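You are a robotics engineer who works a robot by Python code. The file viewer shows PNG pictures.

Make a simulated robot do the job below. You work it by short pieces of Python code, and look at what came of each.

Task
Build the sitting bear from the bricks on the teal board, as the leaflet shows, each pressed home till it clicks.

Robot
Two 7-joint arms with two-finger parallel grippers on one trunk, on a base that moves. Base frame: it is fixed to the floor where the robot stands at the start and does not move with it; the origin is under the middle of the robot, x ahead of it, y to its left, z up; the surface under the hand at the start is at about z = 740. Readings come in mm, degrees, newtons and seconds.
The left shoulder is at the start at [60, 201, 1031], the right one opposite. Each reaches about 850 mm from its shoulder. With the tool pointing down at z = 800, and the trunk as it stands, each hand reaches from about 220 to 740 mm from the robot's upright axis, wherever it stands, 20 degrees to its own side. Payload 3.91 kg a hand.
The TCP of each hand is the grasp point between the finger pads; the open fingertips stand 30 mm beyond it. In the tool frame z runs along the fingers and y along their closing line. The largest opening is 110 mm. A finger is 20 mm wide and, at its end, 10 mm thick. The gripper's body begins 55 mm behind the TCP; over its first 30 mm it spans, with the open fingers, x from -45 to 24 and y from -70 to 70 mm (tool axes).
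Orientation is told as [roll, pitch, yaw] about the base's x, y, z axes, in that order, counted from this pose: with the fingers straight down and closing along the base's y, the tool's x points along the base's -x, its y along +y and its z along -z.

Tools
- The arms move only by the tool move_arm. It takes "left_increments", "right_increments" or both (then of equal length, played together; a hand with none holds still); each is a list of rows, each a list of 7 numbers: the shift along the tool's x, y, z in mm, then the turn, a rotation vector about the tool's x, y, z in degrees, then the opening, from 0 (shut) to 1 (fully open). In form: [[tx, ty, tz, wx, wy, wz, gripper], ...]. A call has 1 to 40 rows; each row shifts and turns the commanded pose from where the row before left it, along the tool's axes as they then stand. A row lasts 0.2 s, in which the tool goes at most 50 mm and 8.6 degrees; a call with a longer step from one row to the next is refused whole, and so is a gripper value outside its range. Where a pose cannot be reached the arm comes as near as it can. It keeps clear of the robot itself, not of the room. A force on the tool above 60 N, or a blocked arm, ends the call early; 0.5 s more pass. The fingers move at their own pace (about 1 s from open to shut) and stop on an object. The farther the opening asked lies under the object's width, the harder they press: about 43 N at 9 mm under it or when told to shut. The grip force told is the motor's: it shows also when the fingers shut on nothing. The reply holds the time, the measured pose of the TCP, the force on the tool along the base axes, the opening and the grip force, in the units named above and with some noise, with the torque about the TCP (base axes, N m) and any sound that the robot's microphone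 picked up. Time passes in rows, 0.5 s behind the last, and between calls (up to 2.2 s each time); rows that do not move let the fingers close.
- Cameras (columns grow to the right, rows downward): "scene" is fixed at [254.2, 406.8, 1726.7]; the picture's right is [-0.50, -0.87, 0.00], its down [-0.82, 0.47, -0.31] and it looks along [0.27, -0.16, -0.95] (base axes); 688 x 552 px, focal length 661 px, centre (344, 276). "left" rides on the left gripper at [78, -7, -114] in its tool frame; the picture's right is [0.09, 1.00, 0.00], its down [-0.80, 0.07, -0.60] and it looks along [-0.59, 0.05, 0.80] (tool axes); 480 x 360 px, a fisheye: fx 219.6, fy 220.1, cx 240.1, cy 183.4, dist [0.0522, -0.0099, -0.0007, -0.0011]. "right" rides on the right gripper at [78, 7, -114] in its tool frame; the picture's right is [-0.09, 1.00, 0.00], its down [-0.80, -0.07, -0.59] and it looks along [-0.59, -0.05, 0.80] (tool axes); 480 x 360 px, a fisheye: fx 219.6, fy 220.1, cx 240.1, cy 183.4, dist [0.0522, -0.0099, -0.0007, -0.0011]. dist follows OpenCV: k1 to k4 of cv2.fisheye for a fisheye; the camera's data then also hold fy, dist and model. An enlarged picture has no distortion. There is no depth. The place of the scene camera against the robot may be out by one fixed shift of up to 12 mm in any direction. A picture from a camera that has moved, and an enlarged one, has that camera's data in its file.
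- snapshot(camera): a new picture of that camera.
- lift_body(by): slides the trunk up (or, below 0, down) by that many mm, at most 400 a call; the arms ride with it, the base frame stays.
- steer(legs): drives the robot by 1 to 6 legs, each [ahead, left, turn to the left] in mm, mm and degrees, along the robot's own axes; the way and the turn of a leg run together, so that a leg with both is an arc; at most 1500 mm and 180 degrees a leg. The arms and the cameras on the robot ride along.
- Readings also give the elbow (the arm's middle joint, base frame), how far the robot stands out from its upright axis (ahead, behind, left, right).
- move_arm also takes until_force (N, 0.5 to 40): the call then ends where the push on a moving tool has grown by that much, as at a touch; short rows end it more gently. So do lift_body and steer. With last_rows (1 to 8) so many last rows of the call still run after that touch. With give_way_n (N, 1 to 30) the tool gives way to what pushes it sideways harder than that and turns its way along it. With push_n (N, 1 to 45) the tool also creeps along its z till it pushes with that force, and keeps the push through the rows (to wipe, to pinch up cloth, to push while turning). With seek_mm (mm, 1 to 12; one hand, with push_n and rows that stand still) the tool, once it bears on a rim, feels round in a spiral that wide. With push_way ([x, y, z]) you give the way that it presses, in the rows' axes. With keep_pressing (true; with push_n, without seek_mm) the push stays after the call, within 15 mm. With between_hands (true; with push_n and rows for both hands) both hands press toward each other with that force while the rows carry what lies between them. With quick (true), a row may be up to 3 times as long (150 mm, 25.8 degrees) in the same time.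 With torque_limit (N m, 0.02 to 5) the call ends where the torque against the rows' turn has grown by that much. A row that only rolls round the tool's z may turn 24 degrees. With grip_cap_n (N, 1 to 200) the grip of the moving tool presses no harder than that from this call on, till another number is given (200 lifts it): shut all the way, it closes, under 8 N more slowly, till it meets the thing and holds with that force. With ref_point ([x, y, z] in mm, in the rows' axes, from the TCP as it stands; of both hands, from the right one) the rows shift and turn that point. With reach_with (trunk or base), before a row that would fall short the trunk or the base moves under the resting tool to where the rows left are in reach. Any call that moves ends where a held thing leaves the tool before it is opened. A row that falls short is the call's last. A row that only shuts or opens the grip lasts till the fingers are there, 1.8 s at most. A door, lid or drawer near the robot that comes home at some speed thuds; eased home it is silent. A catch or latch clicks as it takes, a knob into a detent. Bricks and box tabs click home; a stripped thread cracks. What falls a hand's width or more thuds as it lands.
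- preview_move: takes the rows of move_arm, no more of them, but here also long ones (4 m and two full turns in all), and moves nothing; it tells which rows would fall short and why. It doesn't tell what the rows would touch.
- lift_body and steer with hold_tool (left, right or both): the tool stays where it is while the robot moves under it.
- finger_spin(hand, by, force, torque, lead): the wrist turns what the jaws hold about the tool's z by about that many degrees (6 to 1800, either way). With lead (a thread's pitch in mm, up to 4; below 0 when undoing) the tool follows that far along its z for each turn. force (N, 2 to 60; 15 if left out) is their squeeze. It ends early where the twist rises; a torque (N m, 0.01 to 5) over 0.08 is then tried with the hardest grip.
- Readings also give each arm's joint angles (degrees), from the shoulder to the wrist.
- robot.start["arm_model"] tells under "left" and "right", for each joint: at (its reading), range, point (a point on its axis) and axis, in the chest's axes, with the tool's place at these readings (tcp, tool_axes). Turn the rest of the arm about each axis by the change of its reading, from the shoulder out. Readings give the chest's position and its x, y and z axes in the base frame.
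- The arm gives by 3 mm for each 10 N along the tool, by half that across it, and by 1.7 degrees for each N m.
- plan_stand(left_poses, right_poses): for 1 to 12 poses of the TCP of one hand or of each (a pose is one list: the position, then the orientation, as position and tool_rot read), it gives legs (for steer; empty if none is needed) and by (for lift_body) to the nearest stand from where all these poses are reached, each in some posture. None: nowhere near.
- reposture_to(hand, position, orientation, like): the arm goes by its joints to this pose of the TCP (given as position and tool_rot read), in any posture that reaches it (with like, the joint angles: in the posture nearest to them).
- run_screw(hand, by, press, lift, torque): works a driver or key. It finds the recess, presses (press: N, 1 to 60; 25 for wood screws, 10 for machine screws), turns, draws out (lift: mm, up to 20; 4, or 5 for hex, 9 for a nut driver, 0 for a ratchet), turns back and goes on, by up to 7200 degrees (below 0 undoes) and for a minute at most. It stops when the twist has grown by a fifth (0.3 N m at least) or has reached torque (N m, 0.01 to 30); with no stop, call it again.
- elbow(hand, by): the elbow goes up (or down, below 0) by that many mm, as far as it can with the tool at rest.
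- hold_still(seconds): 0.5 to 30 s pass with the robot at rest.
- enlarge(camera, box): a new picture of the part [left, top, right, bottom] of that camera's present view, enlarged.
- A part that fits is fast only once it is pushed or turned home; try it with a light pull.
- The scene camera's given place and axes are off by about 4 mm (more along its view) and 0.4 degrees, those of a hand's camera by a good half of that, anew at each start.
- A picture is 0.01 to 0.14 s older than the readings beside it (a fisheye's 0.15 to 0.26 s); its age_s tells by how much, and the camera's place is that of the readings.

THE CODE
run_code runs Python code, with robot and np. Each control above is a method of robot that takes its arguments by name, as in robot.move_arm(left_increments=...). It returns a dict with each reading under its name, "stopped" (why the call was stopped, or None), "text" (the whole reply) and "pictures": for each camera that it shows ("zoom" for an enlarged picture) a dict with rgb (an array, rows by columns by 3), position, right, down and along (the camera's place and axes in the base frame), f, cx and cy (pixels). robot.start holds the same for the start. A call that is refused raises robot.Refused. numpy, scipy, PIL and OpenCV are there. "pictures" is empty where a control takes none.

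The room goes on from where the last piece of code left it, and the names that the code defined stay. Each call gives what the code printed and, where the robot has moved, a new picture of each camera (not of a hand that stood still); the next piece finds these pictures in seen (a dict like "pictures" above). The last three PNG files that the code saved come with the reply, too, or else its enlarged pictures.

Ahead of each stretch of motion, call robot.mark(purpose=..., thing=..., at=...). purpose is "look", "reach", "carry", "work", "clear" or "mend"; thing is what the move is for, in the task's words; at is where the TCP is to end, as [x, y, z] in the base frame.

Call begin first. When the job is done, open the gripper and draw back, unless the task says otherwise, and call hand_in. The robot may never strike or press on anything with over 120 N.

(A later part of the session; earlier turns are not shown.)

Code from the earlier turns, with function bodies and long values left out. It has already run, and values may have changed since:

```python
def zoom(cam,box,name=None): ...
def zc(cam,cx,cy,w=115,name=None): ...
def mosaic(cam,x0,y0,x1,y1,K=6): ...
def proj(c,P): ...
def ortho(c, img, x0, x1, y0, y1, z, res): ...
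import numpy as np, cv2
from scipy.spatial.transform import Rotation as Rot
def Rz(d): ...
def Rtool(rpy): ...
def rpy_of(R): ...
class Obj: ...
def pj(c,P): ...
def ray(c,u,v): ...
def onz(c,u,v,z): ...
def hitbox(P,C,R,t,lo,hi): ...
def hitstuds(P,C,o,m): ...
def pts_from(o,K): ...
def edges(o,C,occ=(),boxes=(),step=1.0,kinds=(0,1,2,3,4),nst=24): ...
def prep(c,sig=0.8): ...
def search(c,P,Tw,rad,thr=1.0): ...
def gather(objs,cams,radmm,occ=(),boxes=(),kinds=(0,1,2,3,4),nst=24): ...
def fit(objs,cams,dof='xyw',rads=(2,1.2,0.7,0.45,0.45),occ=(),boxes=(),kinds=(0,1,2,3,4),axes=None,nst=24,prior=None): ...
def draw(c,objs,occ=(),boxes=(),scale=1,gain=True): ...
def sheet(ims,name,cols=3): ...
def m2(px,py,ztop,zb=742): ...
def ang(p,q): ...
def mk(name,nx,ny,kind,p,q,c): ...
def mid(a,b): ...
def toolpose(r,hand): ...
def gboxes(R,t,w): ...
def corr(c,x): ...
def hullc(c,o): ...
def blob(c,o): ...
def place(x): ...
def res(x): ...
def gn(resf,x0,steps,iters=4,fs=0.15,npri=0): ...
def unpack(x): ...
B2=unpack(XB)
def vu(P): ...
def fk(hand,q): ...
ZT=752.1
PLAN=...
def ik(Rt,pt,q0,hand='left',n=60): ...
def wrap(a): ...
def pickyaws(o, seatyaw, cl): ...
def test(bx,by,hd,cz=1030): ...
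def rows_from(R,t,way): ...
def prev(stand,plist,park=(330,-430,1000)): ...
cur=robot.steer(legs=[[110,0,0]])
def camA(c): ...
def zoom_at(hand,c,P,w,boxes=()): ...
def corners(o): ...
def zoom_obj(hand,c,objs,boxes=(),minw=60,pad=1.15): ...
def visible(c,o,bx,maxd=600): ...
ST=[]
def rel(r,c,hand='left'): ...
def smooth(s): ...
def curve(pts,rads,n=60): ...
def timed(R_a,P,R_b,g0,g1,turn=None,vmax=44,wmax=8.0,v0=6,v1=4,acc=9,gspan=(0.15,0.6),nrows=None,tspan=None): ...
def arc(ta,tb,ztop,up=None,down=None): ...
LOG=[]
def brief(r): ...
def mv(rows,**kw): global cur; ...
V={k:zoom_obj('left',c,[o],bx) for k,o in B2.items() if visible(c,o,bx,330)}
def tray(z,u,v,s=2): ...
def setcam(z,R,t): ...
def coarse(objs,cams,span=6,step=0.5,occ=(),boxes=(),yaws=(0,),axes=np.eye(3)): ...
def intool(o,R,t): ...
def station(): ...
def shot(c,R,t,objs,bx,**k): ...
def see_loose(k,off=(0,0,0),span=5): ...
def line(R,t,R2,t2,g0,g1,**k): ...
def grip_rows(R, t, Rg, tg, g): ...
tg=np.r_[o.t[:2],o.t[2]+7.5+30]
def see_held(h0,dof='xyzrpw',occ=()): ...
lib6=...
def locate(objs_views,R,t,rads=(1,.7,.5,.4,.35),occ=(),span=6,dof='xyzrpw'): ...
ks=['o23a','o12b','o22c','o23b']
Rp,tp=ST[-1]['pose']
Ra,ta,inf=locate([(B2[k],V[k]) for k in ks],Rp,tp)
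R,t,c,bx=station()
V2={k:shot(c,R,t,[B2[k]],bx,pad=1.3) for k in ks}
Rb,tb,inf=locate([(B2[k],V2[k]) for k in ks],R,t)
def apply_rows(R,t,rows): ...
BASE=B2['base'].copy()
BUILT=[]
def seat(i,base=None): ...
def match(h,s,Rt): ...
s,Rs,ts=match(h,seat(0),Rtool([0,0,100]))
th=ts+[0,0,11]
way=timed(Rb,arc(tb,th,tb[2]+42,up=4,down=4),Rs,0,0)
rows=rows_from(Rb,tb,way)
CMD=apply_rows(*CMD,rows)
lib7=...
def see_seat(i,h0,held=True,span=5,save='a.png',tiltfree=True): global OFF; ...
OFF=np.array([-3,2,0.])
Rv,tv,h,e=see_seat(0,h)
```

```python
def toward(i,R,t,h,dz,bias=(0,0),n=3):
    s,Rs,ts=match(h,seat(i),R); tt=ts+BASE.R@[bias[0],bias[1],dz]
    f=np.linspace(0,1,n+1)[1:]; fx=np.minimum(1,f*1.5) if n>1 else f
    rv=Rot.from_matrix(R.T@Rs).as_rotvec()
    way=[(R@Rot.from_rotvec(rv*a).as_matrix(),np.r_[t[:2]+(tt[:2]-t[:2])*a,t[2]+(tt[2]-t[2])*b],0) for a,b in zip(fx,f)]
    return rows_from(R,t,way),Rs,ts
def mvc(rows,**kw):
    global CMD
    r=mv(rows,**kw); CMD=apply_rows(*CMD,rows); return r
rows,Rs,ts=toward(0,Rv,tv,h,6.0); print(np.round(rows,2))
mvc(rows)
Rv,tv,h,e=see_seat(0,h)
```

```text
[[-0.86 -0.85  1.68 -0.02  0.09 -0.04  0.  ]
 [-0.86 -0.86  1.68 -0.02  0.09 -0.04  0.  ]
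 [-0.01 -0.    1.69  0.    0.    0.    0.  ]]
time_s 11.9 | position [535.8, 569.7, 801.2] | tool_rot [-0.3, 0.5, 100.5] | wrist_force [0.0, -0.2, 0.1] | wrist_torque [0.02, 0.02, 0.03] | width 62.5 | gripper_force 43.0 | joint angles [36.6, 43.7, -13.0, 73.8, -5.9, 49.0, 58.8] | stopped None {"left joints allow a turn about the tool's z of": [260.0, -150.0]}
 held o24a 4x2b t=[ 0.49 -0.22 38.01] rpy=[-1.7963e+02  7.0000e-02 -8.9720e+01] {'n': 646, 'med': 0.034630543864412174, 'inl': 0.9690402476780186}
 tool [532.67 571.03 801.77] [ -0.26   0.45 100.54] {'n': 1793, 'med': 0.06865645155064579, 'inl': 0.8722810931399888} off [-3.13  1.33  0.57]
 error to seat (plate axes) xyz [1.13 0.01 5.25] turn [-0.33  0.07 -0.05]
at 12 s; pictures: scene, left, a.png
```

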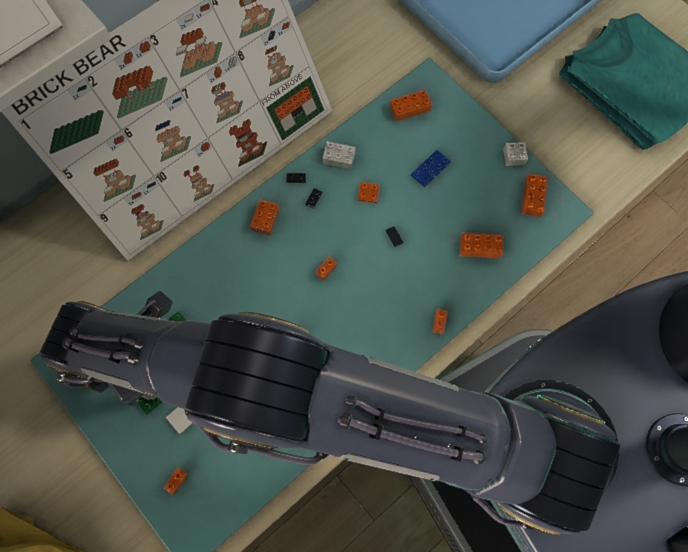

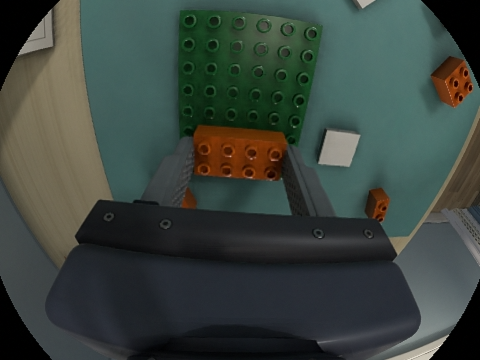

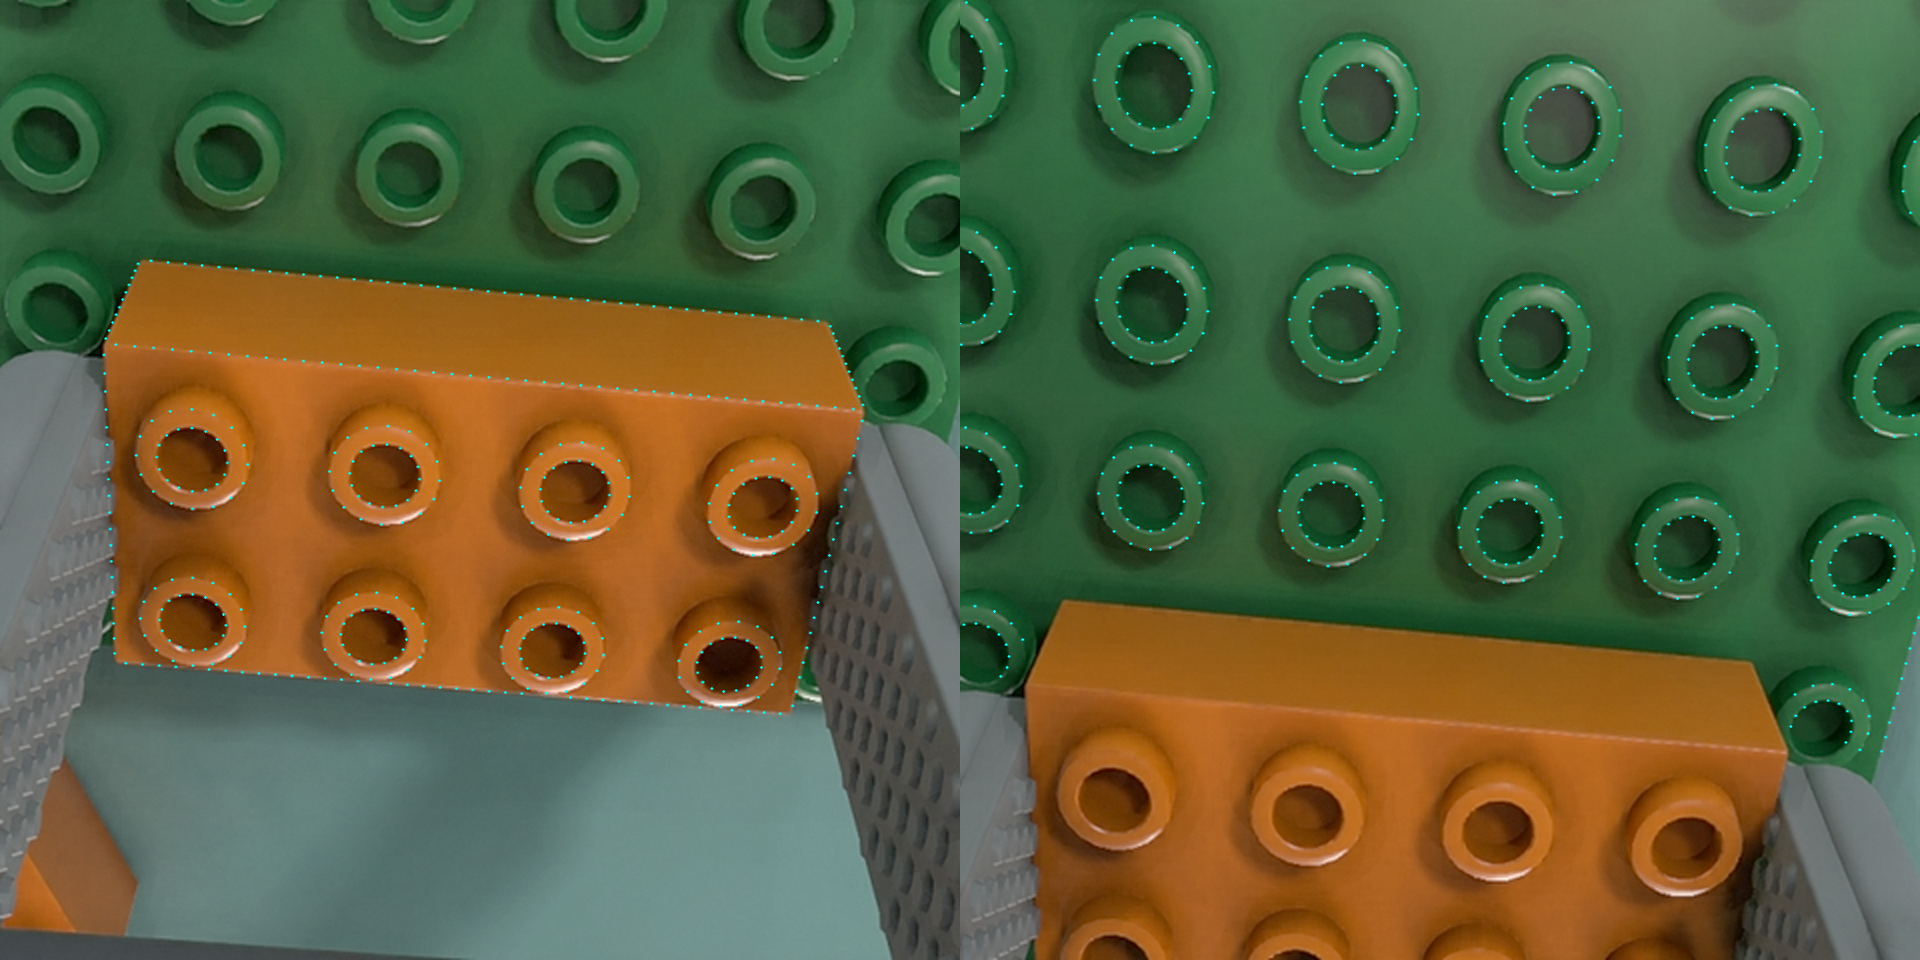

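```python
def down_rows(R,d,n): return [[*map(float,R.T@np.array([0,0,-d/n])),0,0,0,0]]*n
s,Rs,ts=match(h,seat(0),Rv)
d=Rv.T@np.r_[(ts-tv)[:2],-0.3]
rows=[[*map(float,d),0,0,0,0],[0,0,0,0,0,0,0]]+down_rows(Rv,5,5)
print(np.round(rows,2))
robot.mark(purpose='work',thing='press the first leg brick home',at=list(map(float,ts)))
mvc(rows,until_force=5); print(cur['text'][-600:])
Rv,tv,h,e=see_seat(0,h)
```

```text
[[ 1.18 -0.22  0.31  0.    0.    0.    0.  ]
 [ 0.    0.    0.    0.    0.    0.    0.  ]
 [-0.01  0.    1.    0.    0.    0.    0.  ]
 [-0.01  0.    1.    0.    0.    0.    0.  ]
 [-0.01  0.    1.    0.    0.    0.    0.  ]
 [-0.01  0.    1.    0.    0.    0.    0.  ]
 [-0.01  0.    1.    0.    0.    0.    0.  ]]
time_s 13.8 | position [537.5, 570.0, 800.6] | tool_rot [0.0, 0.6, 100.5] | wrist_force [0.4, -0.6, 0.5] | wrist_torque [-0.01, 0.02, 0.01] | width 62.5 | gripper_force 42.8 | joint angles [36.4, 44.1, -13.1, 73.3, -5.9, 49.4, 58.9] | stopped stopped in row 7 (left hand): the force on the tool changed by as much as was asked; the commanded pose now lies on the row's line, as far along as the tool got {"left joints allow a turn about the tool's z of": [260.0, -150.0], 'stopped in row 7 (left hand)': "the force on the tool changed by as much as was asked; the commanded pose now lies on the row's line, as far along as the tool got"}
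th: 109.9
right_gripper_force: 0.0
right_joint angles: [0.0, 2.4, -31.3, 105.6, -17.6, 62.8, 5.7]
right_elbow: [181.9, -316.2, 1346.1]
left joints allow a turn about the tool's z of: [260.0, -150.0]
trunk travel left (down, up): [-475.0, 115.0]
robot x, y, heading: [105.8, 2.8, 0.1]
stands out: [488.0, 287.0, 628.0, 497.0]
chest position: [109.5, 0.4, 1030.9]
chest axes: [[1.0, 0.0, -0.0015], [0.0, 1.0, -0.0004], [0.0015, 0.0004, 1.0]]
stopped in row 7 (left hand): the force on the tool changed by as much as was asked; the commanded pose now lies on the row's line, as far along as the tool got
 held o24a 4x2b t=[ 0.49 -0.22 38.01] rpy=[-1.7963e+02  7.0000e-02 -8.9720e+01] {'n': 646, 'med': 0.034959524379892006, 'inl': 0.9674922600619195}
 tool [533.86 571.27 800.7 ] [6.0000e-02 5.4000e-01 1.0059e+02] {'n': 1795, 'med': 0.06454643776748764, 'inl': 0.8768802228412256} off [-3.64  1.27  0.1 ]
 error to seat (plate axes) xyz [ 1.09 -1.    4.17] turn [-0.01  0.17 -0.01]
at 14 s; pictures: scene, a.png
```

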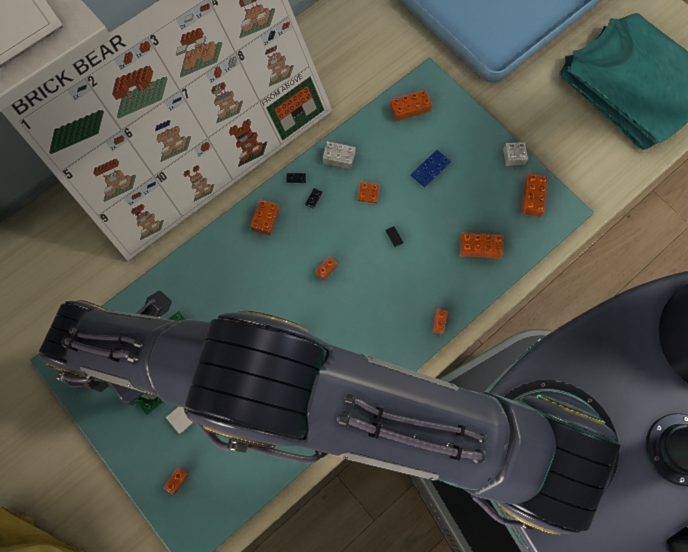

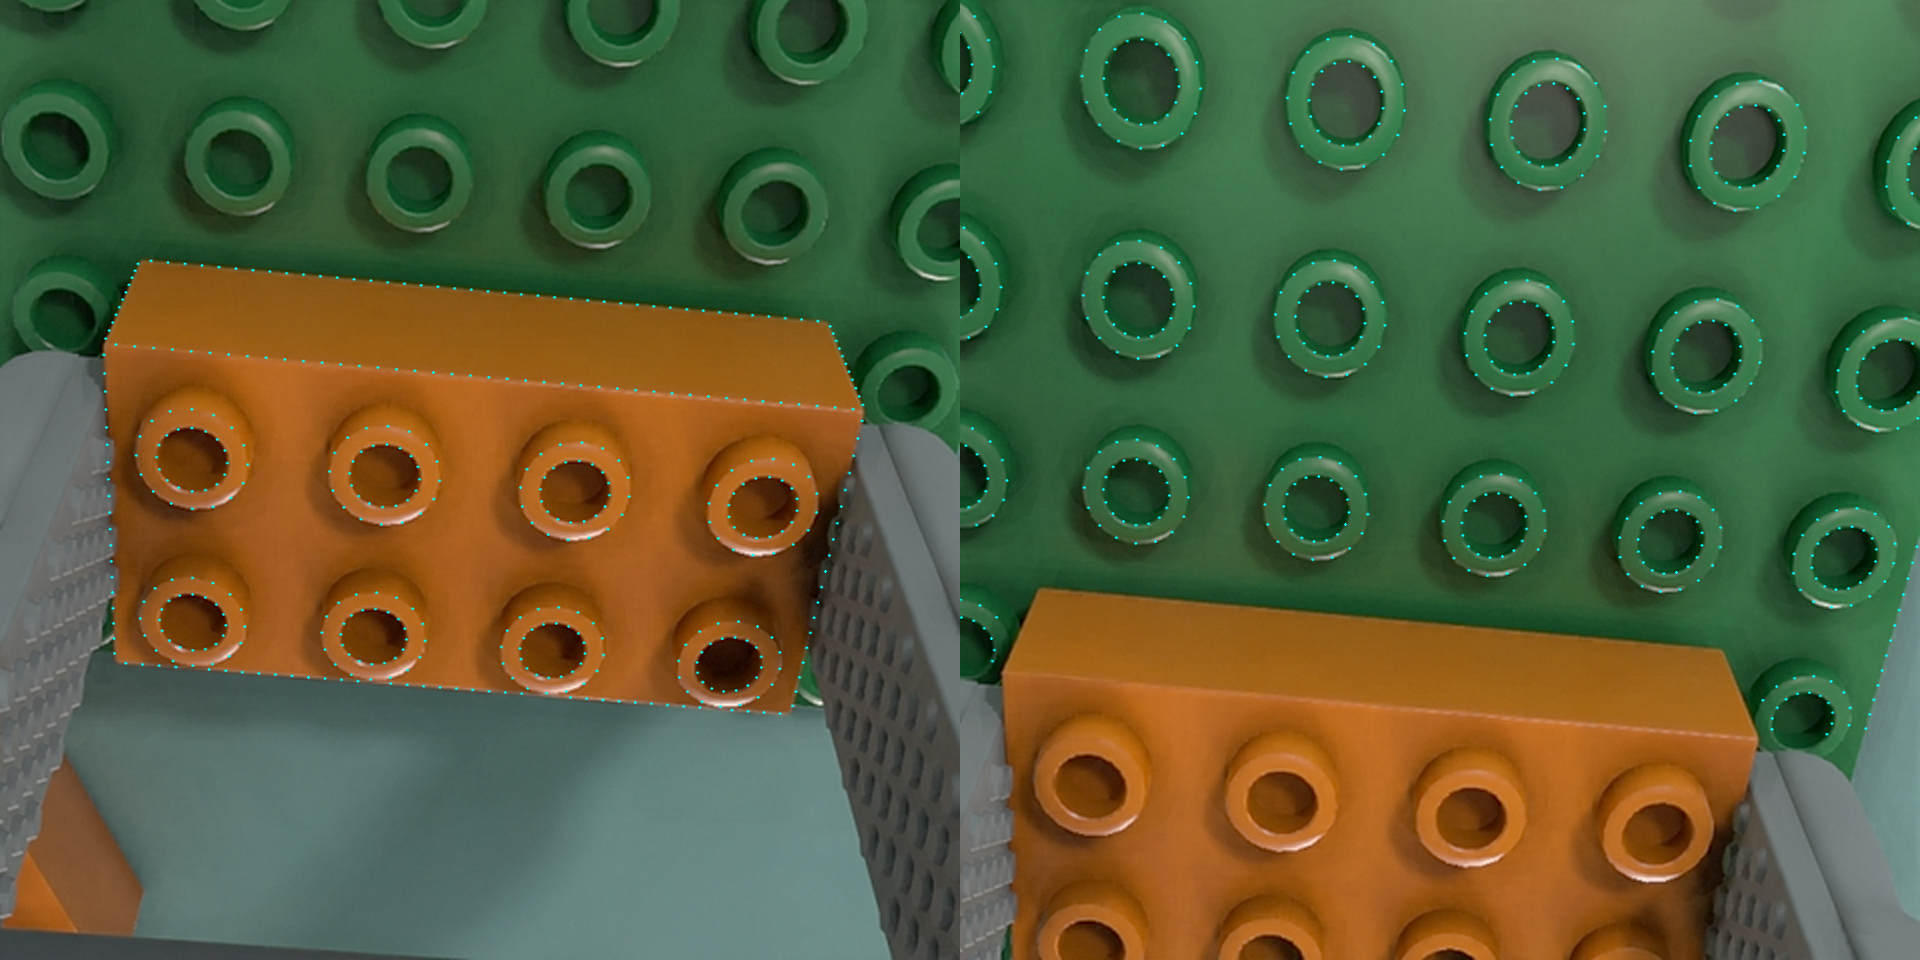

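```python
def tail(r):
    ls=r['text'].split('\n'); print('\n'.join(l for l in ls if not any(l.startswith(p) for p in ('left_','right_','trunk','robot x','stands','chest','time_s','left joints','right joints'))))
mvc([[0,0,0,0,0,0,0]]*3,push_n=25,seek_mm=3); tail(cur)
Rv,tv,h,e=see_seat(0,h)
```

```text
time_s 30.7 | position [541.2, 569.8, 801.1] | tool_rot [-0.2, 0.4, 99.3] | wrist_force [1.5, 1.5, 8.0] | wrist_torque [-0.05, 0.13, 0.0] | width 62.5 | gripper_force 43.4 | joint angles [35.7, 44.6, -14.0, 72.6, -5.1, 49.5, 57.6] | stopped None {'left_mean force': [-0.07, 0.0, 7.88], 'right_mean force': [-0.02, 0.06, -0.03], "left joints allow a turn about the tool's z of": [260.0, -140.0], 'the left tool went since the first touch': [3.6, -0.2, 0.1]}
the left tool went since the first touch: [3.6, -0.2, 0.1]
 held o24a 4x2b t=[ 0.5  -0.22 37.98] rpy=[-1.7964e+02  6.0000e-02 -8.9700e+01] {'n': 647, 'med': 0.035207869599896, 'inl': 0.9675425038639877}
 tool [535.74 571.95 800.82] [-9.000e-02  3.000e-01  9.974e+01] {'n': 1775, 'med': 0.06648137106779074, 'inl': 0.8839436619718309} off [-5.46  2.15 -0.28]
 error to seat (plate axes) xyz [ 1.57 -3.06  4.32] turn [-0.16 -0.06 -0.87]
at 31 s; pictures: scene, left, a.png
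```

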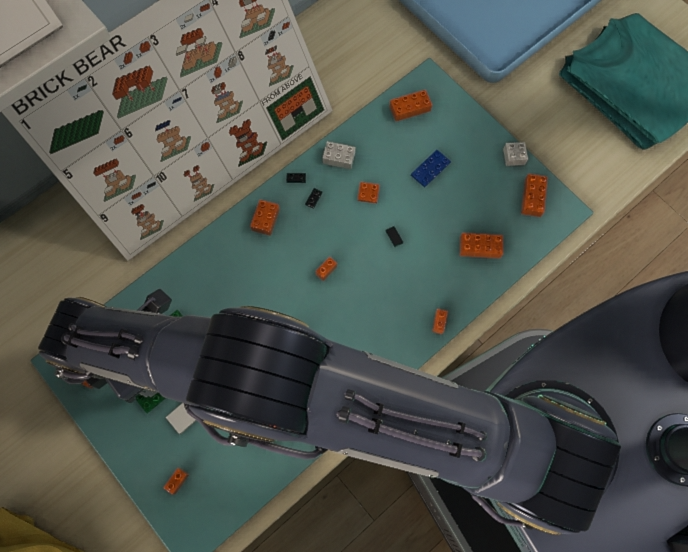

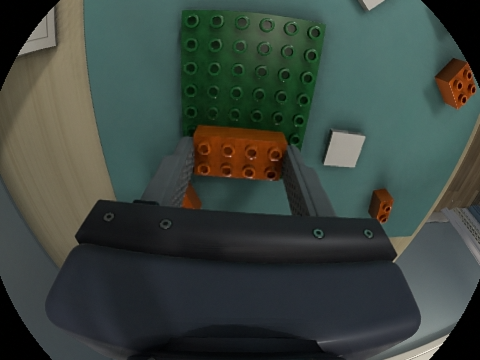

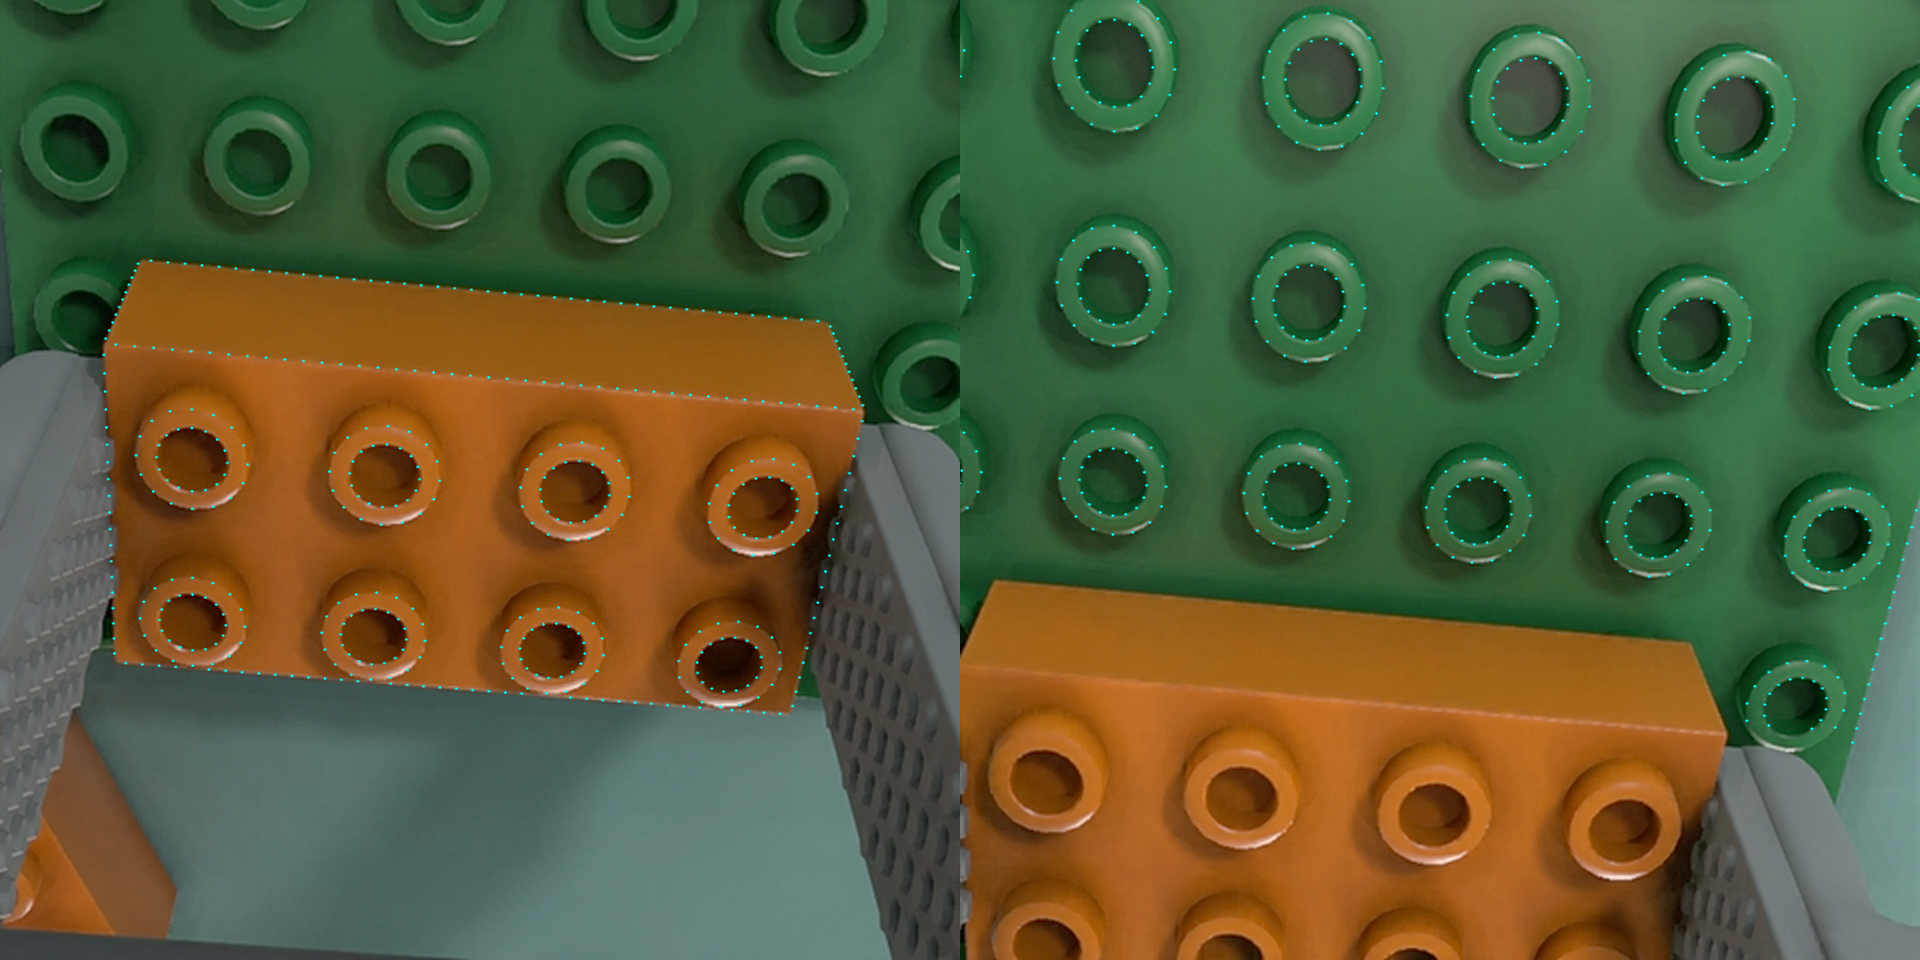

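```python
def row(R,d=(0,0,0),w=(0,0,0),g=0.0):
    return [*map(float,R.T@np.array(d,float)),*map(float,R.T@np.array(w,float)),float(g)]
Z=[0,0,0,0,0,0,0]
s,Rs,ts=match(h,seat(0),Rv); d=np.r_[(ts-tv)[:2],0]; w=Rot.from_matrix(Rs@Rv.T).as_rotvec(degrees=True)
rows=[row(Rv,(0,0,3.0)),row(Rv,d/2+[0,0,.6],w/2),row(Rv,d/2,w/2),Z]
print(np.round(rows,2))
robot.mark(purpose='mend',thing='line the first leg brick up with its studs',at=list(map(float,ts+[0,0,5])))
mv(rows)
Rv,tv,h,e=see_seat(0,h)
```

```text
[[ 0.02 -0.   -3.    0.    0.    0.    0.  ]
 [ 0.79  1.47 -0.6  -0.08  0.03 -0.44  0.  ]
 [ 0.78  1.47  0.   -0.08  0.03 -0.44  0.  ]
 [ 0.    0.    0.    0.    0.    0.    0.  ]]
time_s 31.7 | position [537.3, 565.6, 800.7] | tool_rot [0.0, 0.5, 101.3] | wrist_force [-0.4, 0.0, 0.1] | wrist_torque [-0.01, 0.0, 0.01] | width 62.5 | gripper_force 42.7 | joint angles [35.2, 44.0, -14.6, 74.2, -4.8, 48.8, 59.4] | stopped None {"left joints allow a turn about the tool's z of": [260.0, -140.0]}
 held o24a 4x2b t=[ 0.49 -0.22 37.98] rpy=[-1.7962e+02  6.0000e-02 -8.9710e+01] {'n': 647, 'med': 0.03762140830344202, 'inl': 0.9675425038639877}
 tool [533.67 569.2  800.62] [-8.0000e-02  3.6000e-01  1.0029e+02] {'n': 1776, 'med': 0.06946227406554772, 'inl': 0.875} off [-3.63  3.6  -0.08]
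 error to seat (plate axes) xyz [-0.79 -0.52  4.12] turn [-0.14 -0.02 -0.31]
at 32 s; pictures: scene, left, a.png
```

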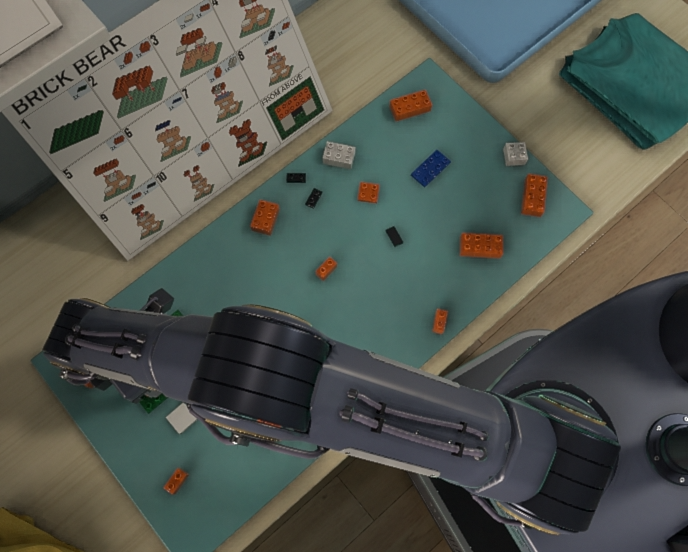

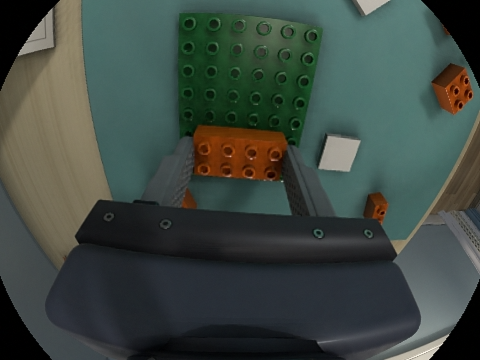

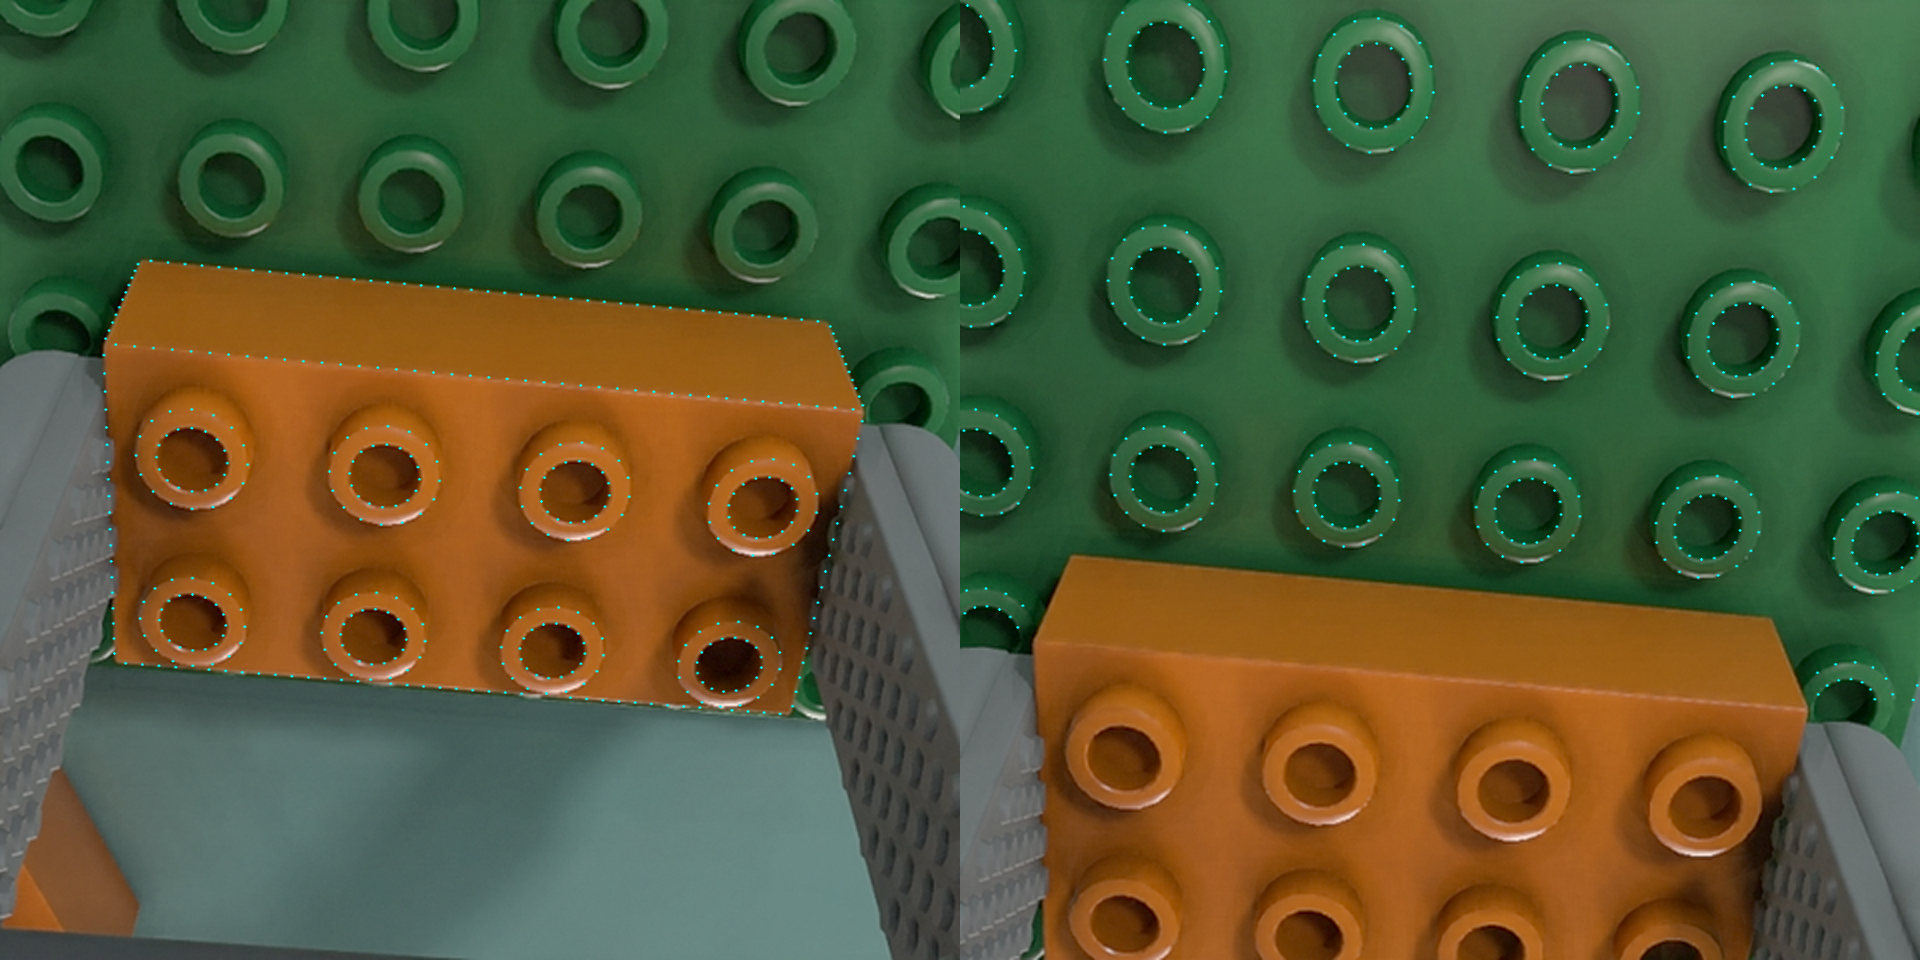

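```python
def map_pose(ks):
    R,t,c,bx=station(); t=t+OFF; c=setcam(c,R,t)
    Vv=[(B2[k],zoom_obj('left',c,[B2[k]],(),pad=1.5)) for k in ks]
    return locate(Vv,R,t,span=8)
Rm,tm,inf=map_pose(['wta','o12a','o22b']); print(tm.round(2),rpy_of(Rm).round(2),inf)
print('plate in map',BASE.moved(Rm@Rv.T,tm-Rm@Rv.T@tv),BASE)
print(robot.snapshot(camera='left')['pictures']['left']['age_s'])
zc('scene',163,362,w=125,name='b.png');
```

```text
[535.02 568.22 800.45] [-5.0000e-02  3.2000e-01  1.0143e+02] {'n': 786, 'med': 0.06562204299945144, 'inl': 0.8651399491094147}
plate in map base 8x6p t=[541.09 536.89 751.93] rpy=[ 3.0000e-02 -4.0000e-02  1.0145e+02] base 8x6p t=[539.14 537.73 752.12] rpy=[  0.     0.   100.32]
0.189
at 32 s; pictures: b.png
```

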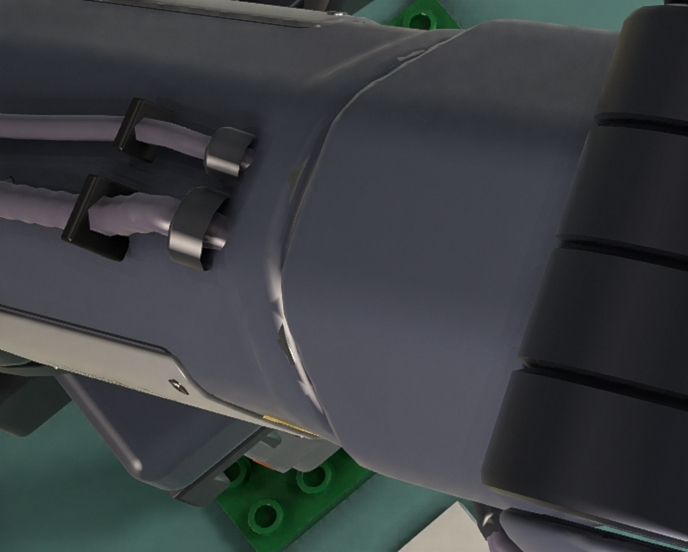

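```python
Rd=Rm@Rv.T; nb=BASE.moved(Rd,tm-Rd@tv); BASE.t=np.r_[nb.t[:2],ZT]; BASE.R=Rz(nb.yaw); OFF=tm-np.array(cur['left_position']); Rv,tv=Rm,tm
s,Rs,ts=match(h,seat(0),Rv)
robot.mark(purpose='work',thing='press the first leg brick home',at=list(map(float,ts)))
mv(down_rows(Rv,12,6),until_force=25); tail(cur)
Rv,tv,h,e=see_seat(0,h)
```

```text
time_s 33.2 | position [537.3, 566.5, 799.4] | tool_rot [-0.1, 0.3, 101.3] | wrist_force [-2.4, -1.6, 23.4] | wrist_torque [-0.04, 0.13, -0.01] | width 62.5 | gripper_force 42.7 | joint angles [35.3, 44.5, -14.7, 73.7, -4.7, 48.6, 59.3] | stopped None {"left joints allow a turn about the tool's z of": [260.0, -140.0]}

 held o24a 4x2b t=[ 0.48 -0.21 37.97] rpy=[-1.796e+02  4.000e-02 -8.971e+01] {'n': 647, 'med': 0.03834906618031264, 'inl': 0.973724884080371}
 tool [534.42 568.74 799.48] [ -0.     0.18 101.78] {'n': 1769, 'med': 0.0679029053272742, 'inl': 0.8824194460146976} off [-2.88  2.24  0.08]
 error to seat (plate axes) xyz [-0.05 -0.01  3.01] turn [-0.05 -0.22  0.04]
at 33 s; pictures: scene, a.png
```

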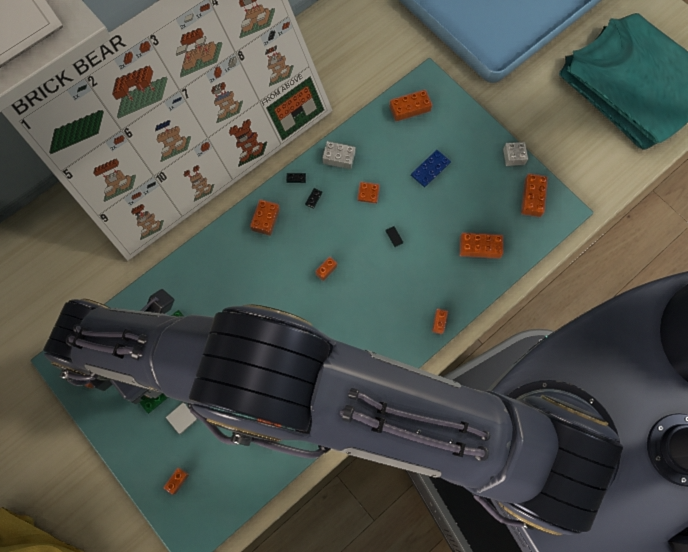

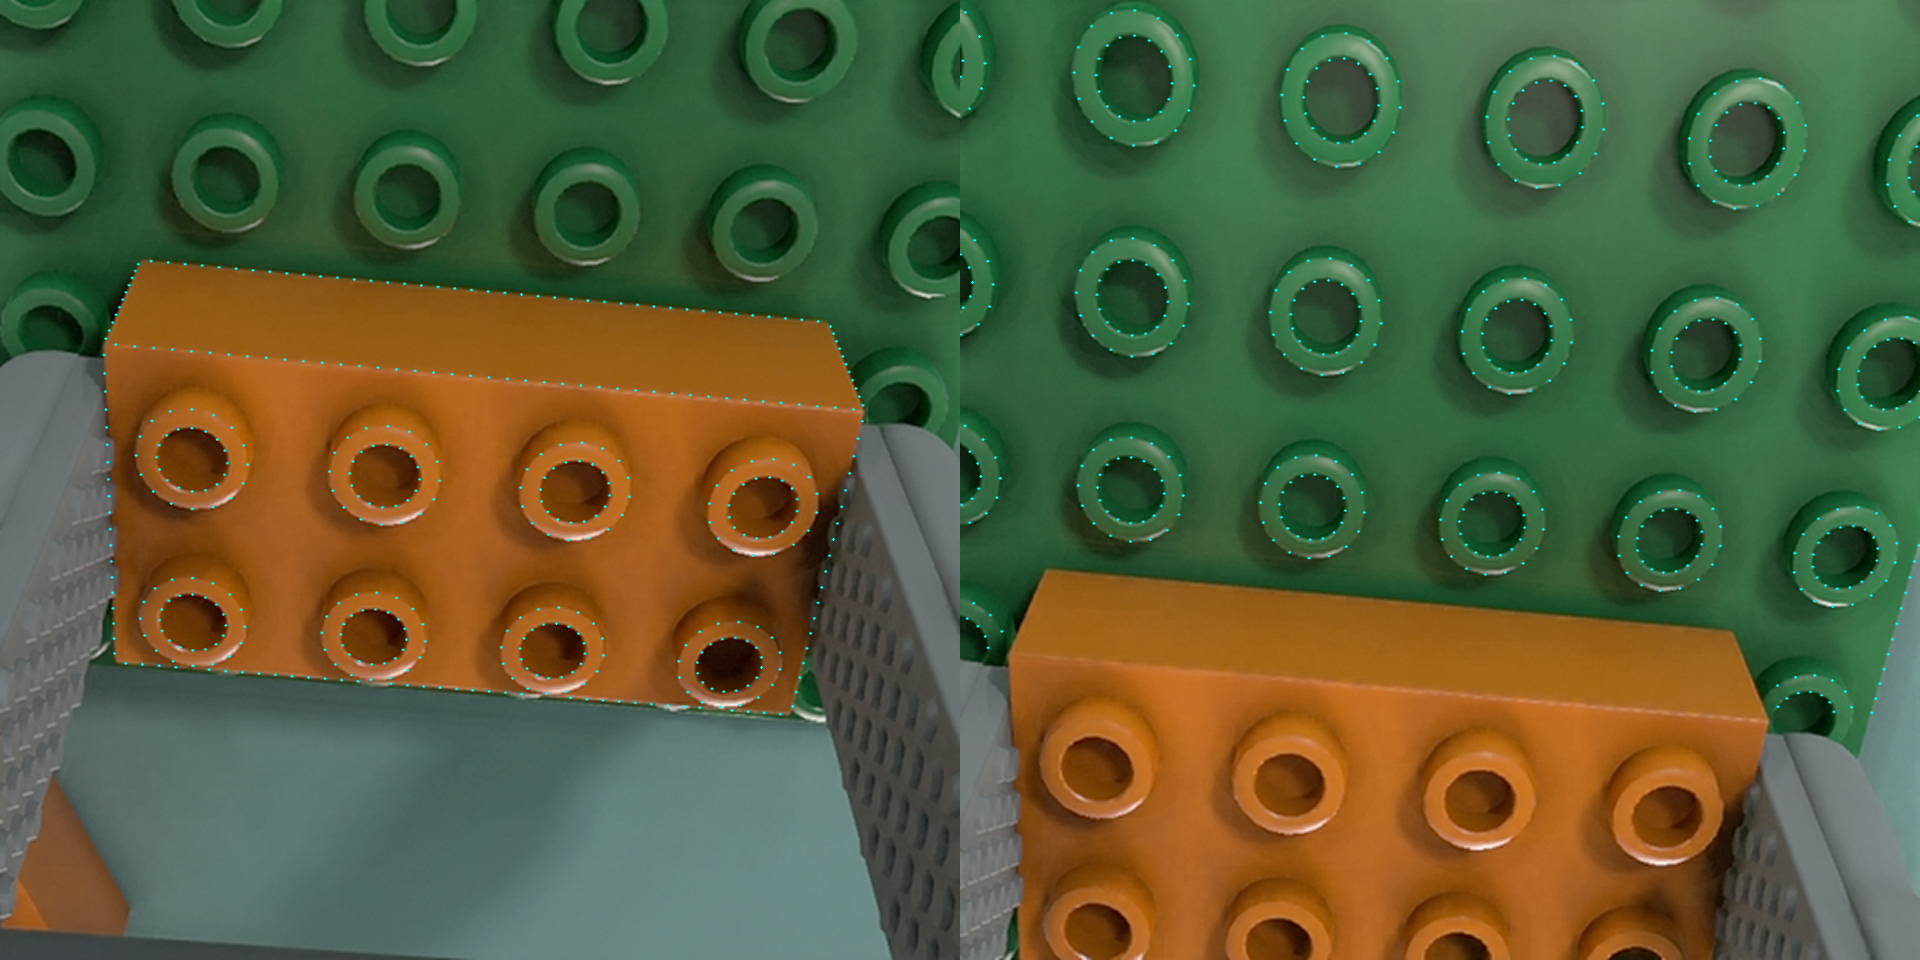

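```python
mv(down_rows(Rv,8,4),until_force=20); tail(cur)
Rv,tv,h,e=see_seat(0,h)
```

```text
time_s 34.2 | position [537.1, 567.5, 796.1] | tool_rot [0.0, 0.3, 101.3] | wrist_force [-5.2, -1.5, 34.1] | wrist_torque [-0.01, 0.32, -0.06] | width 62.5 | gripper_force 43.1 | joint angles [35.4, 45.1, -14.7, 73.2, -4.6, 48.7, 59.3] | stopped None {"left joints allow a turn about the tool's z of": [260.0, -140.0], 'heard': 'click'}
heard: click
 held o24a 4x2b t=[ 0.47 -0.18 37.93] rpy=[-1.7956e+02 -4.0000e-02 -8.9730e+01] {'n': 646, 'med': 0.039370531666799165, 'inl': 0.9721362229102167}
 tool [534.51 568.74 796.49] [4.0000e-02 1.7000e-01 1.0175e+02] {'n': 1851, 'med': 0.06504926015780196, 'inl': 0.8746623446785521} off [-2.59  1.24  0.39]
 error to seat (plate axes) xyz [-0.06 -0.03  0.06] turn [ 0.08 -0.27  0.03]
at 34 s; pictures: scene, a.png
```

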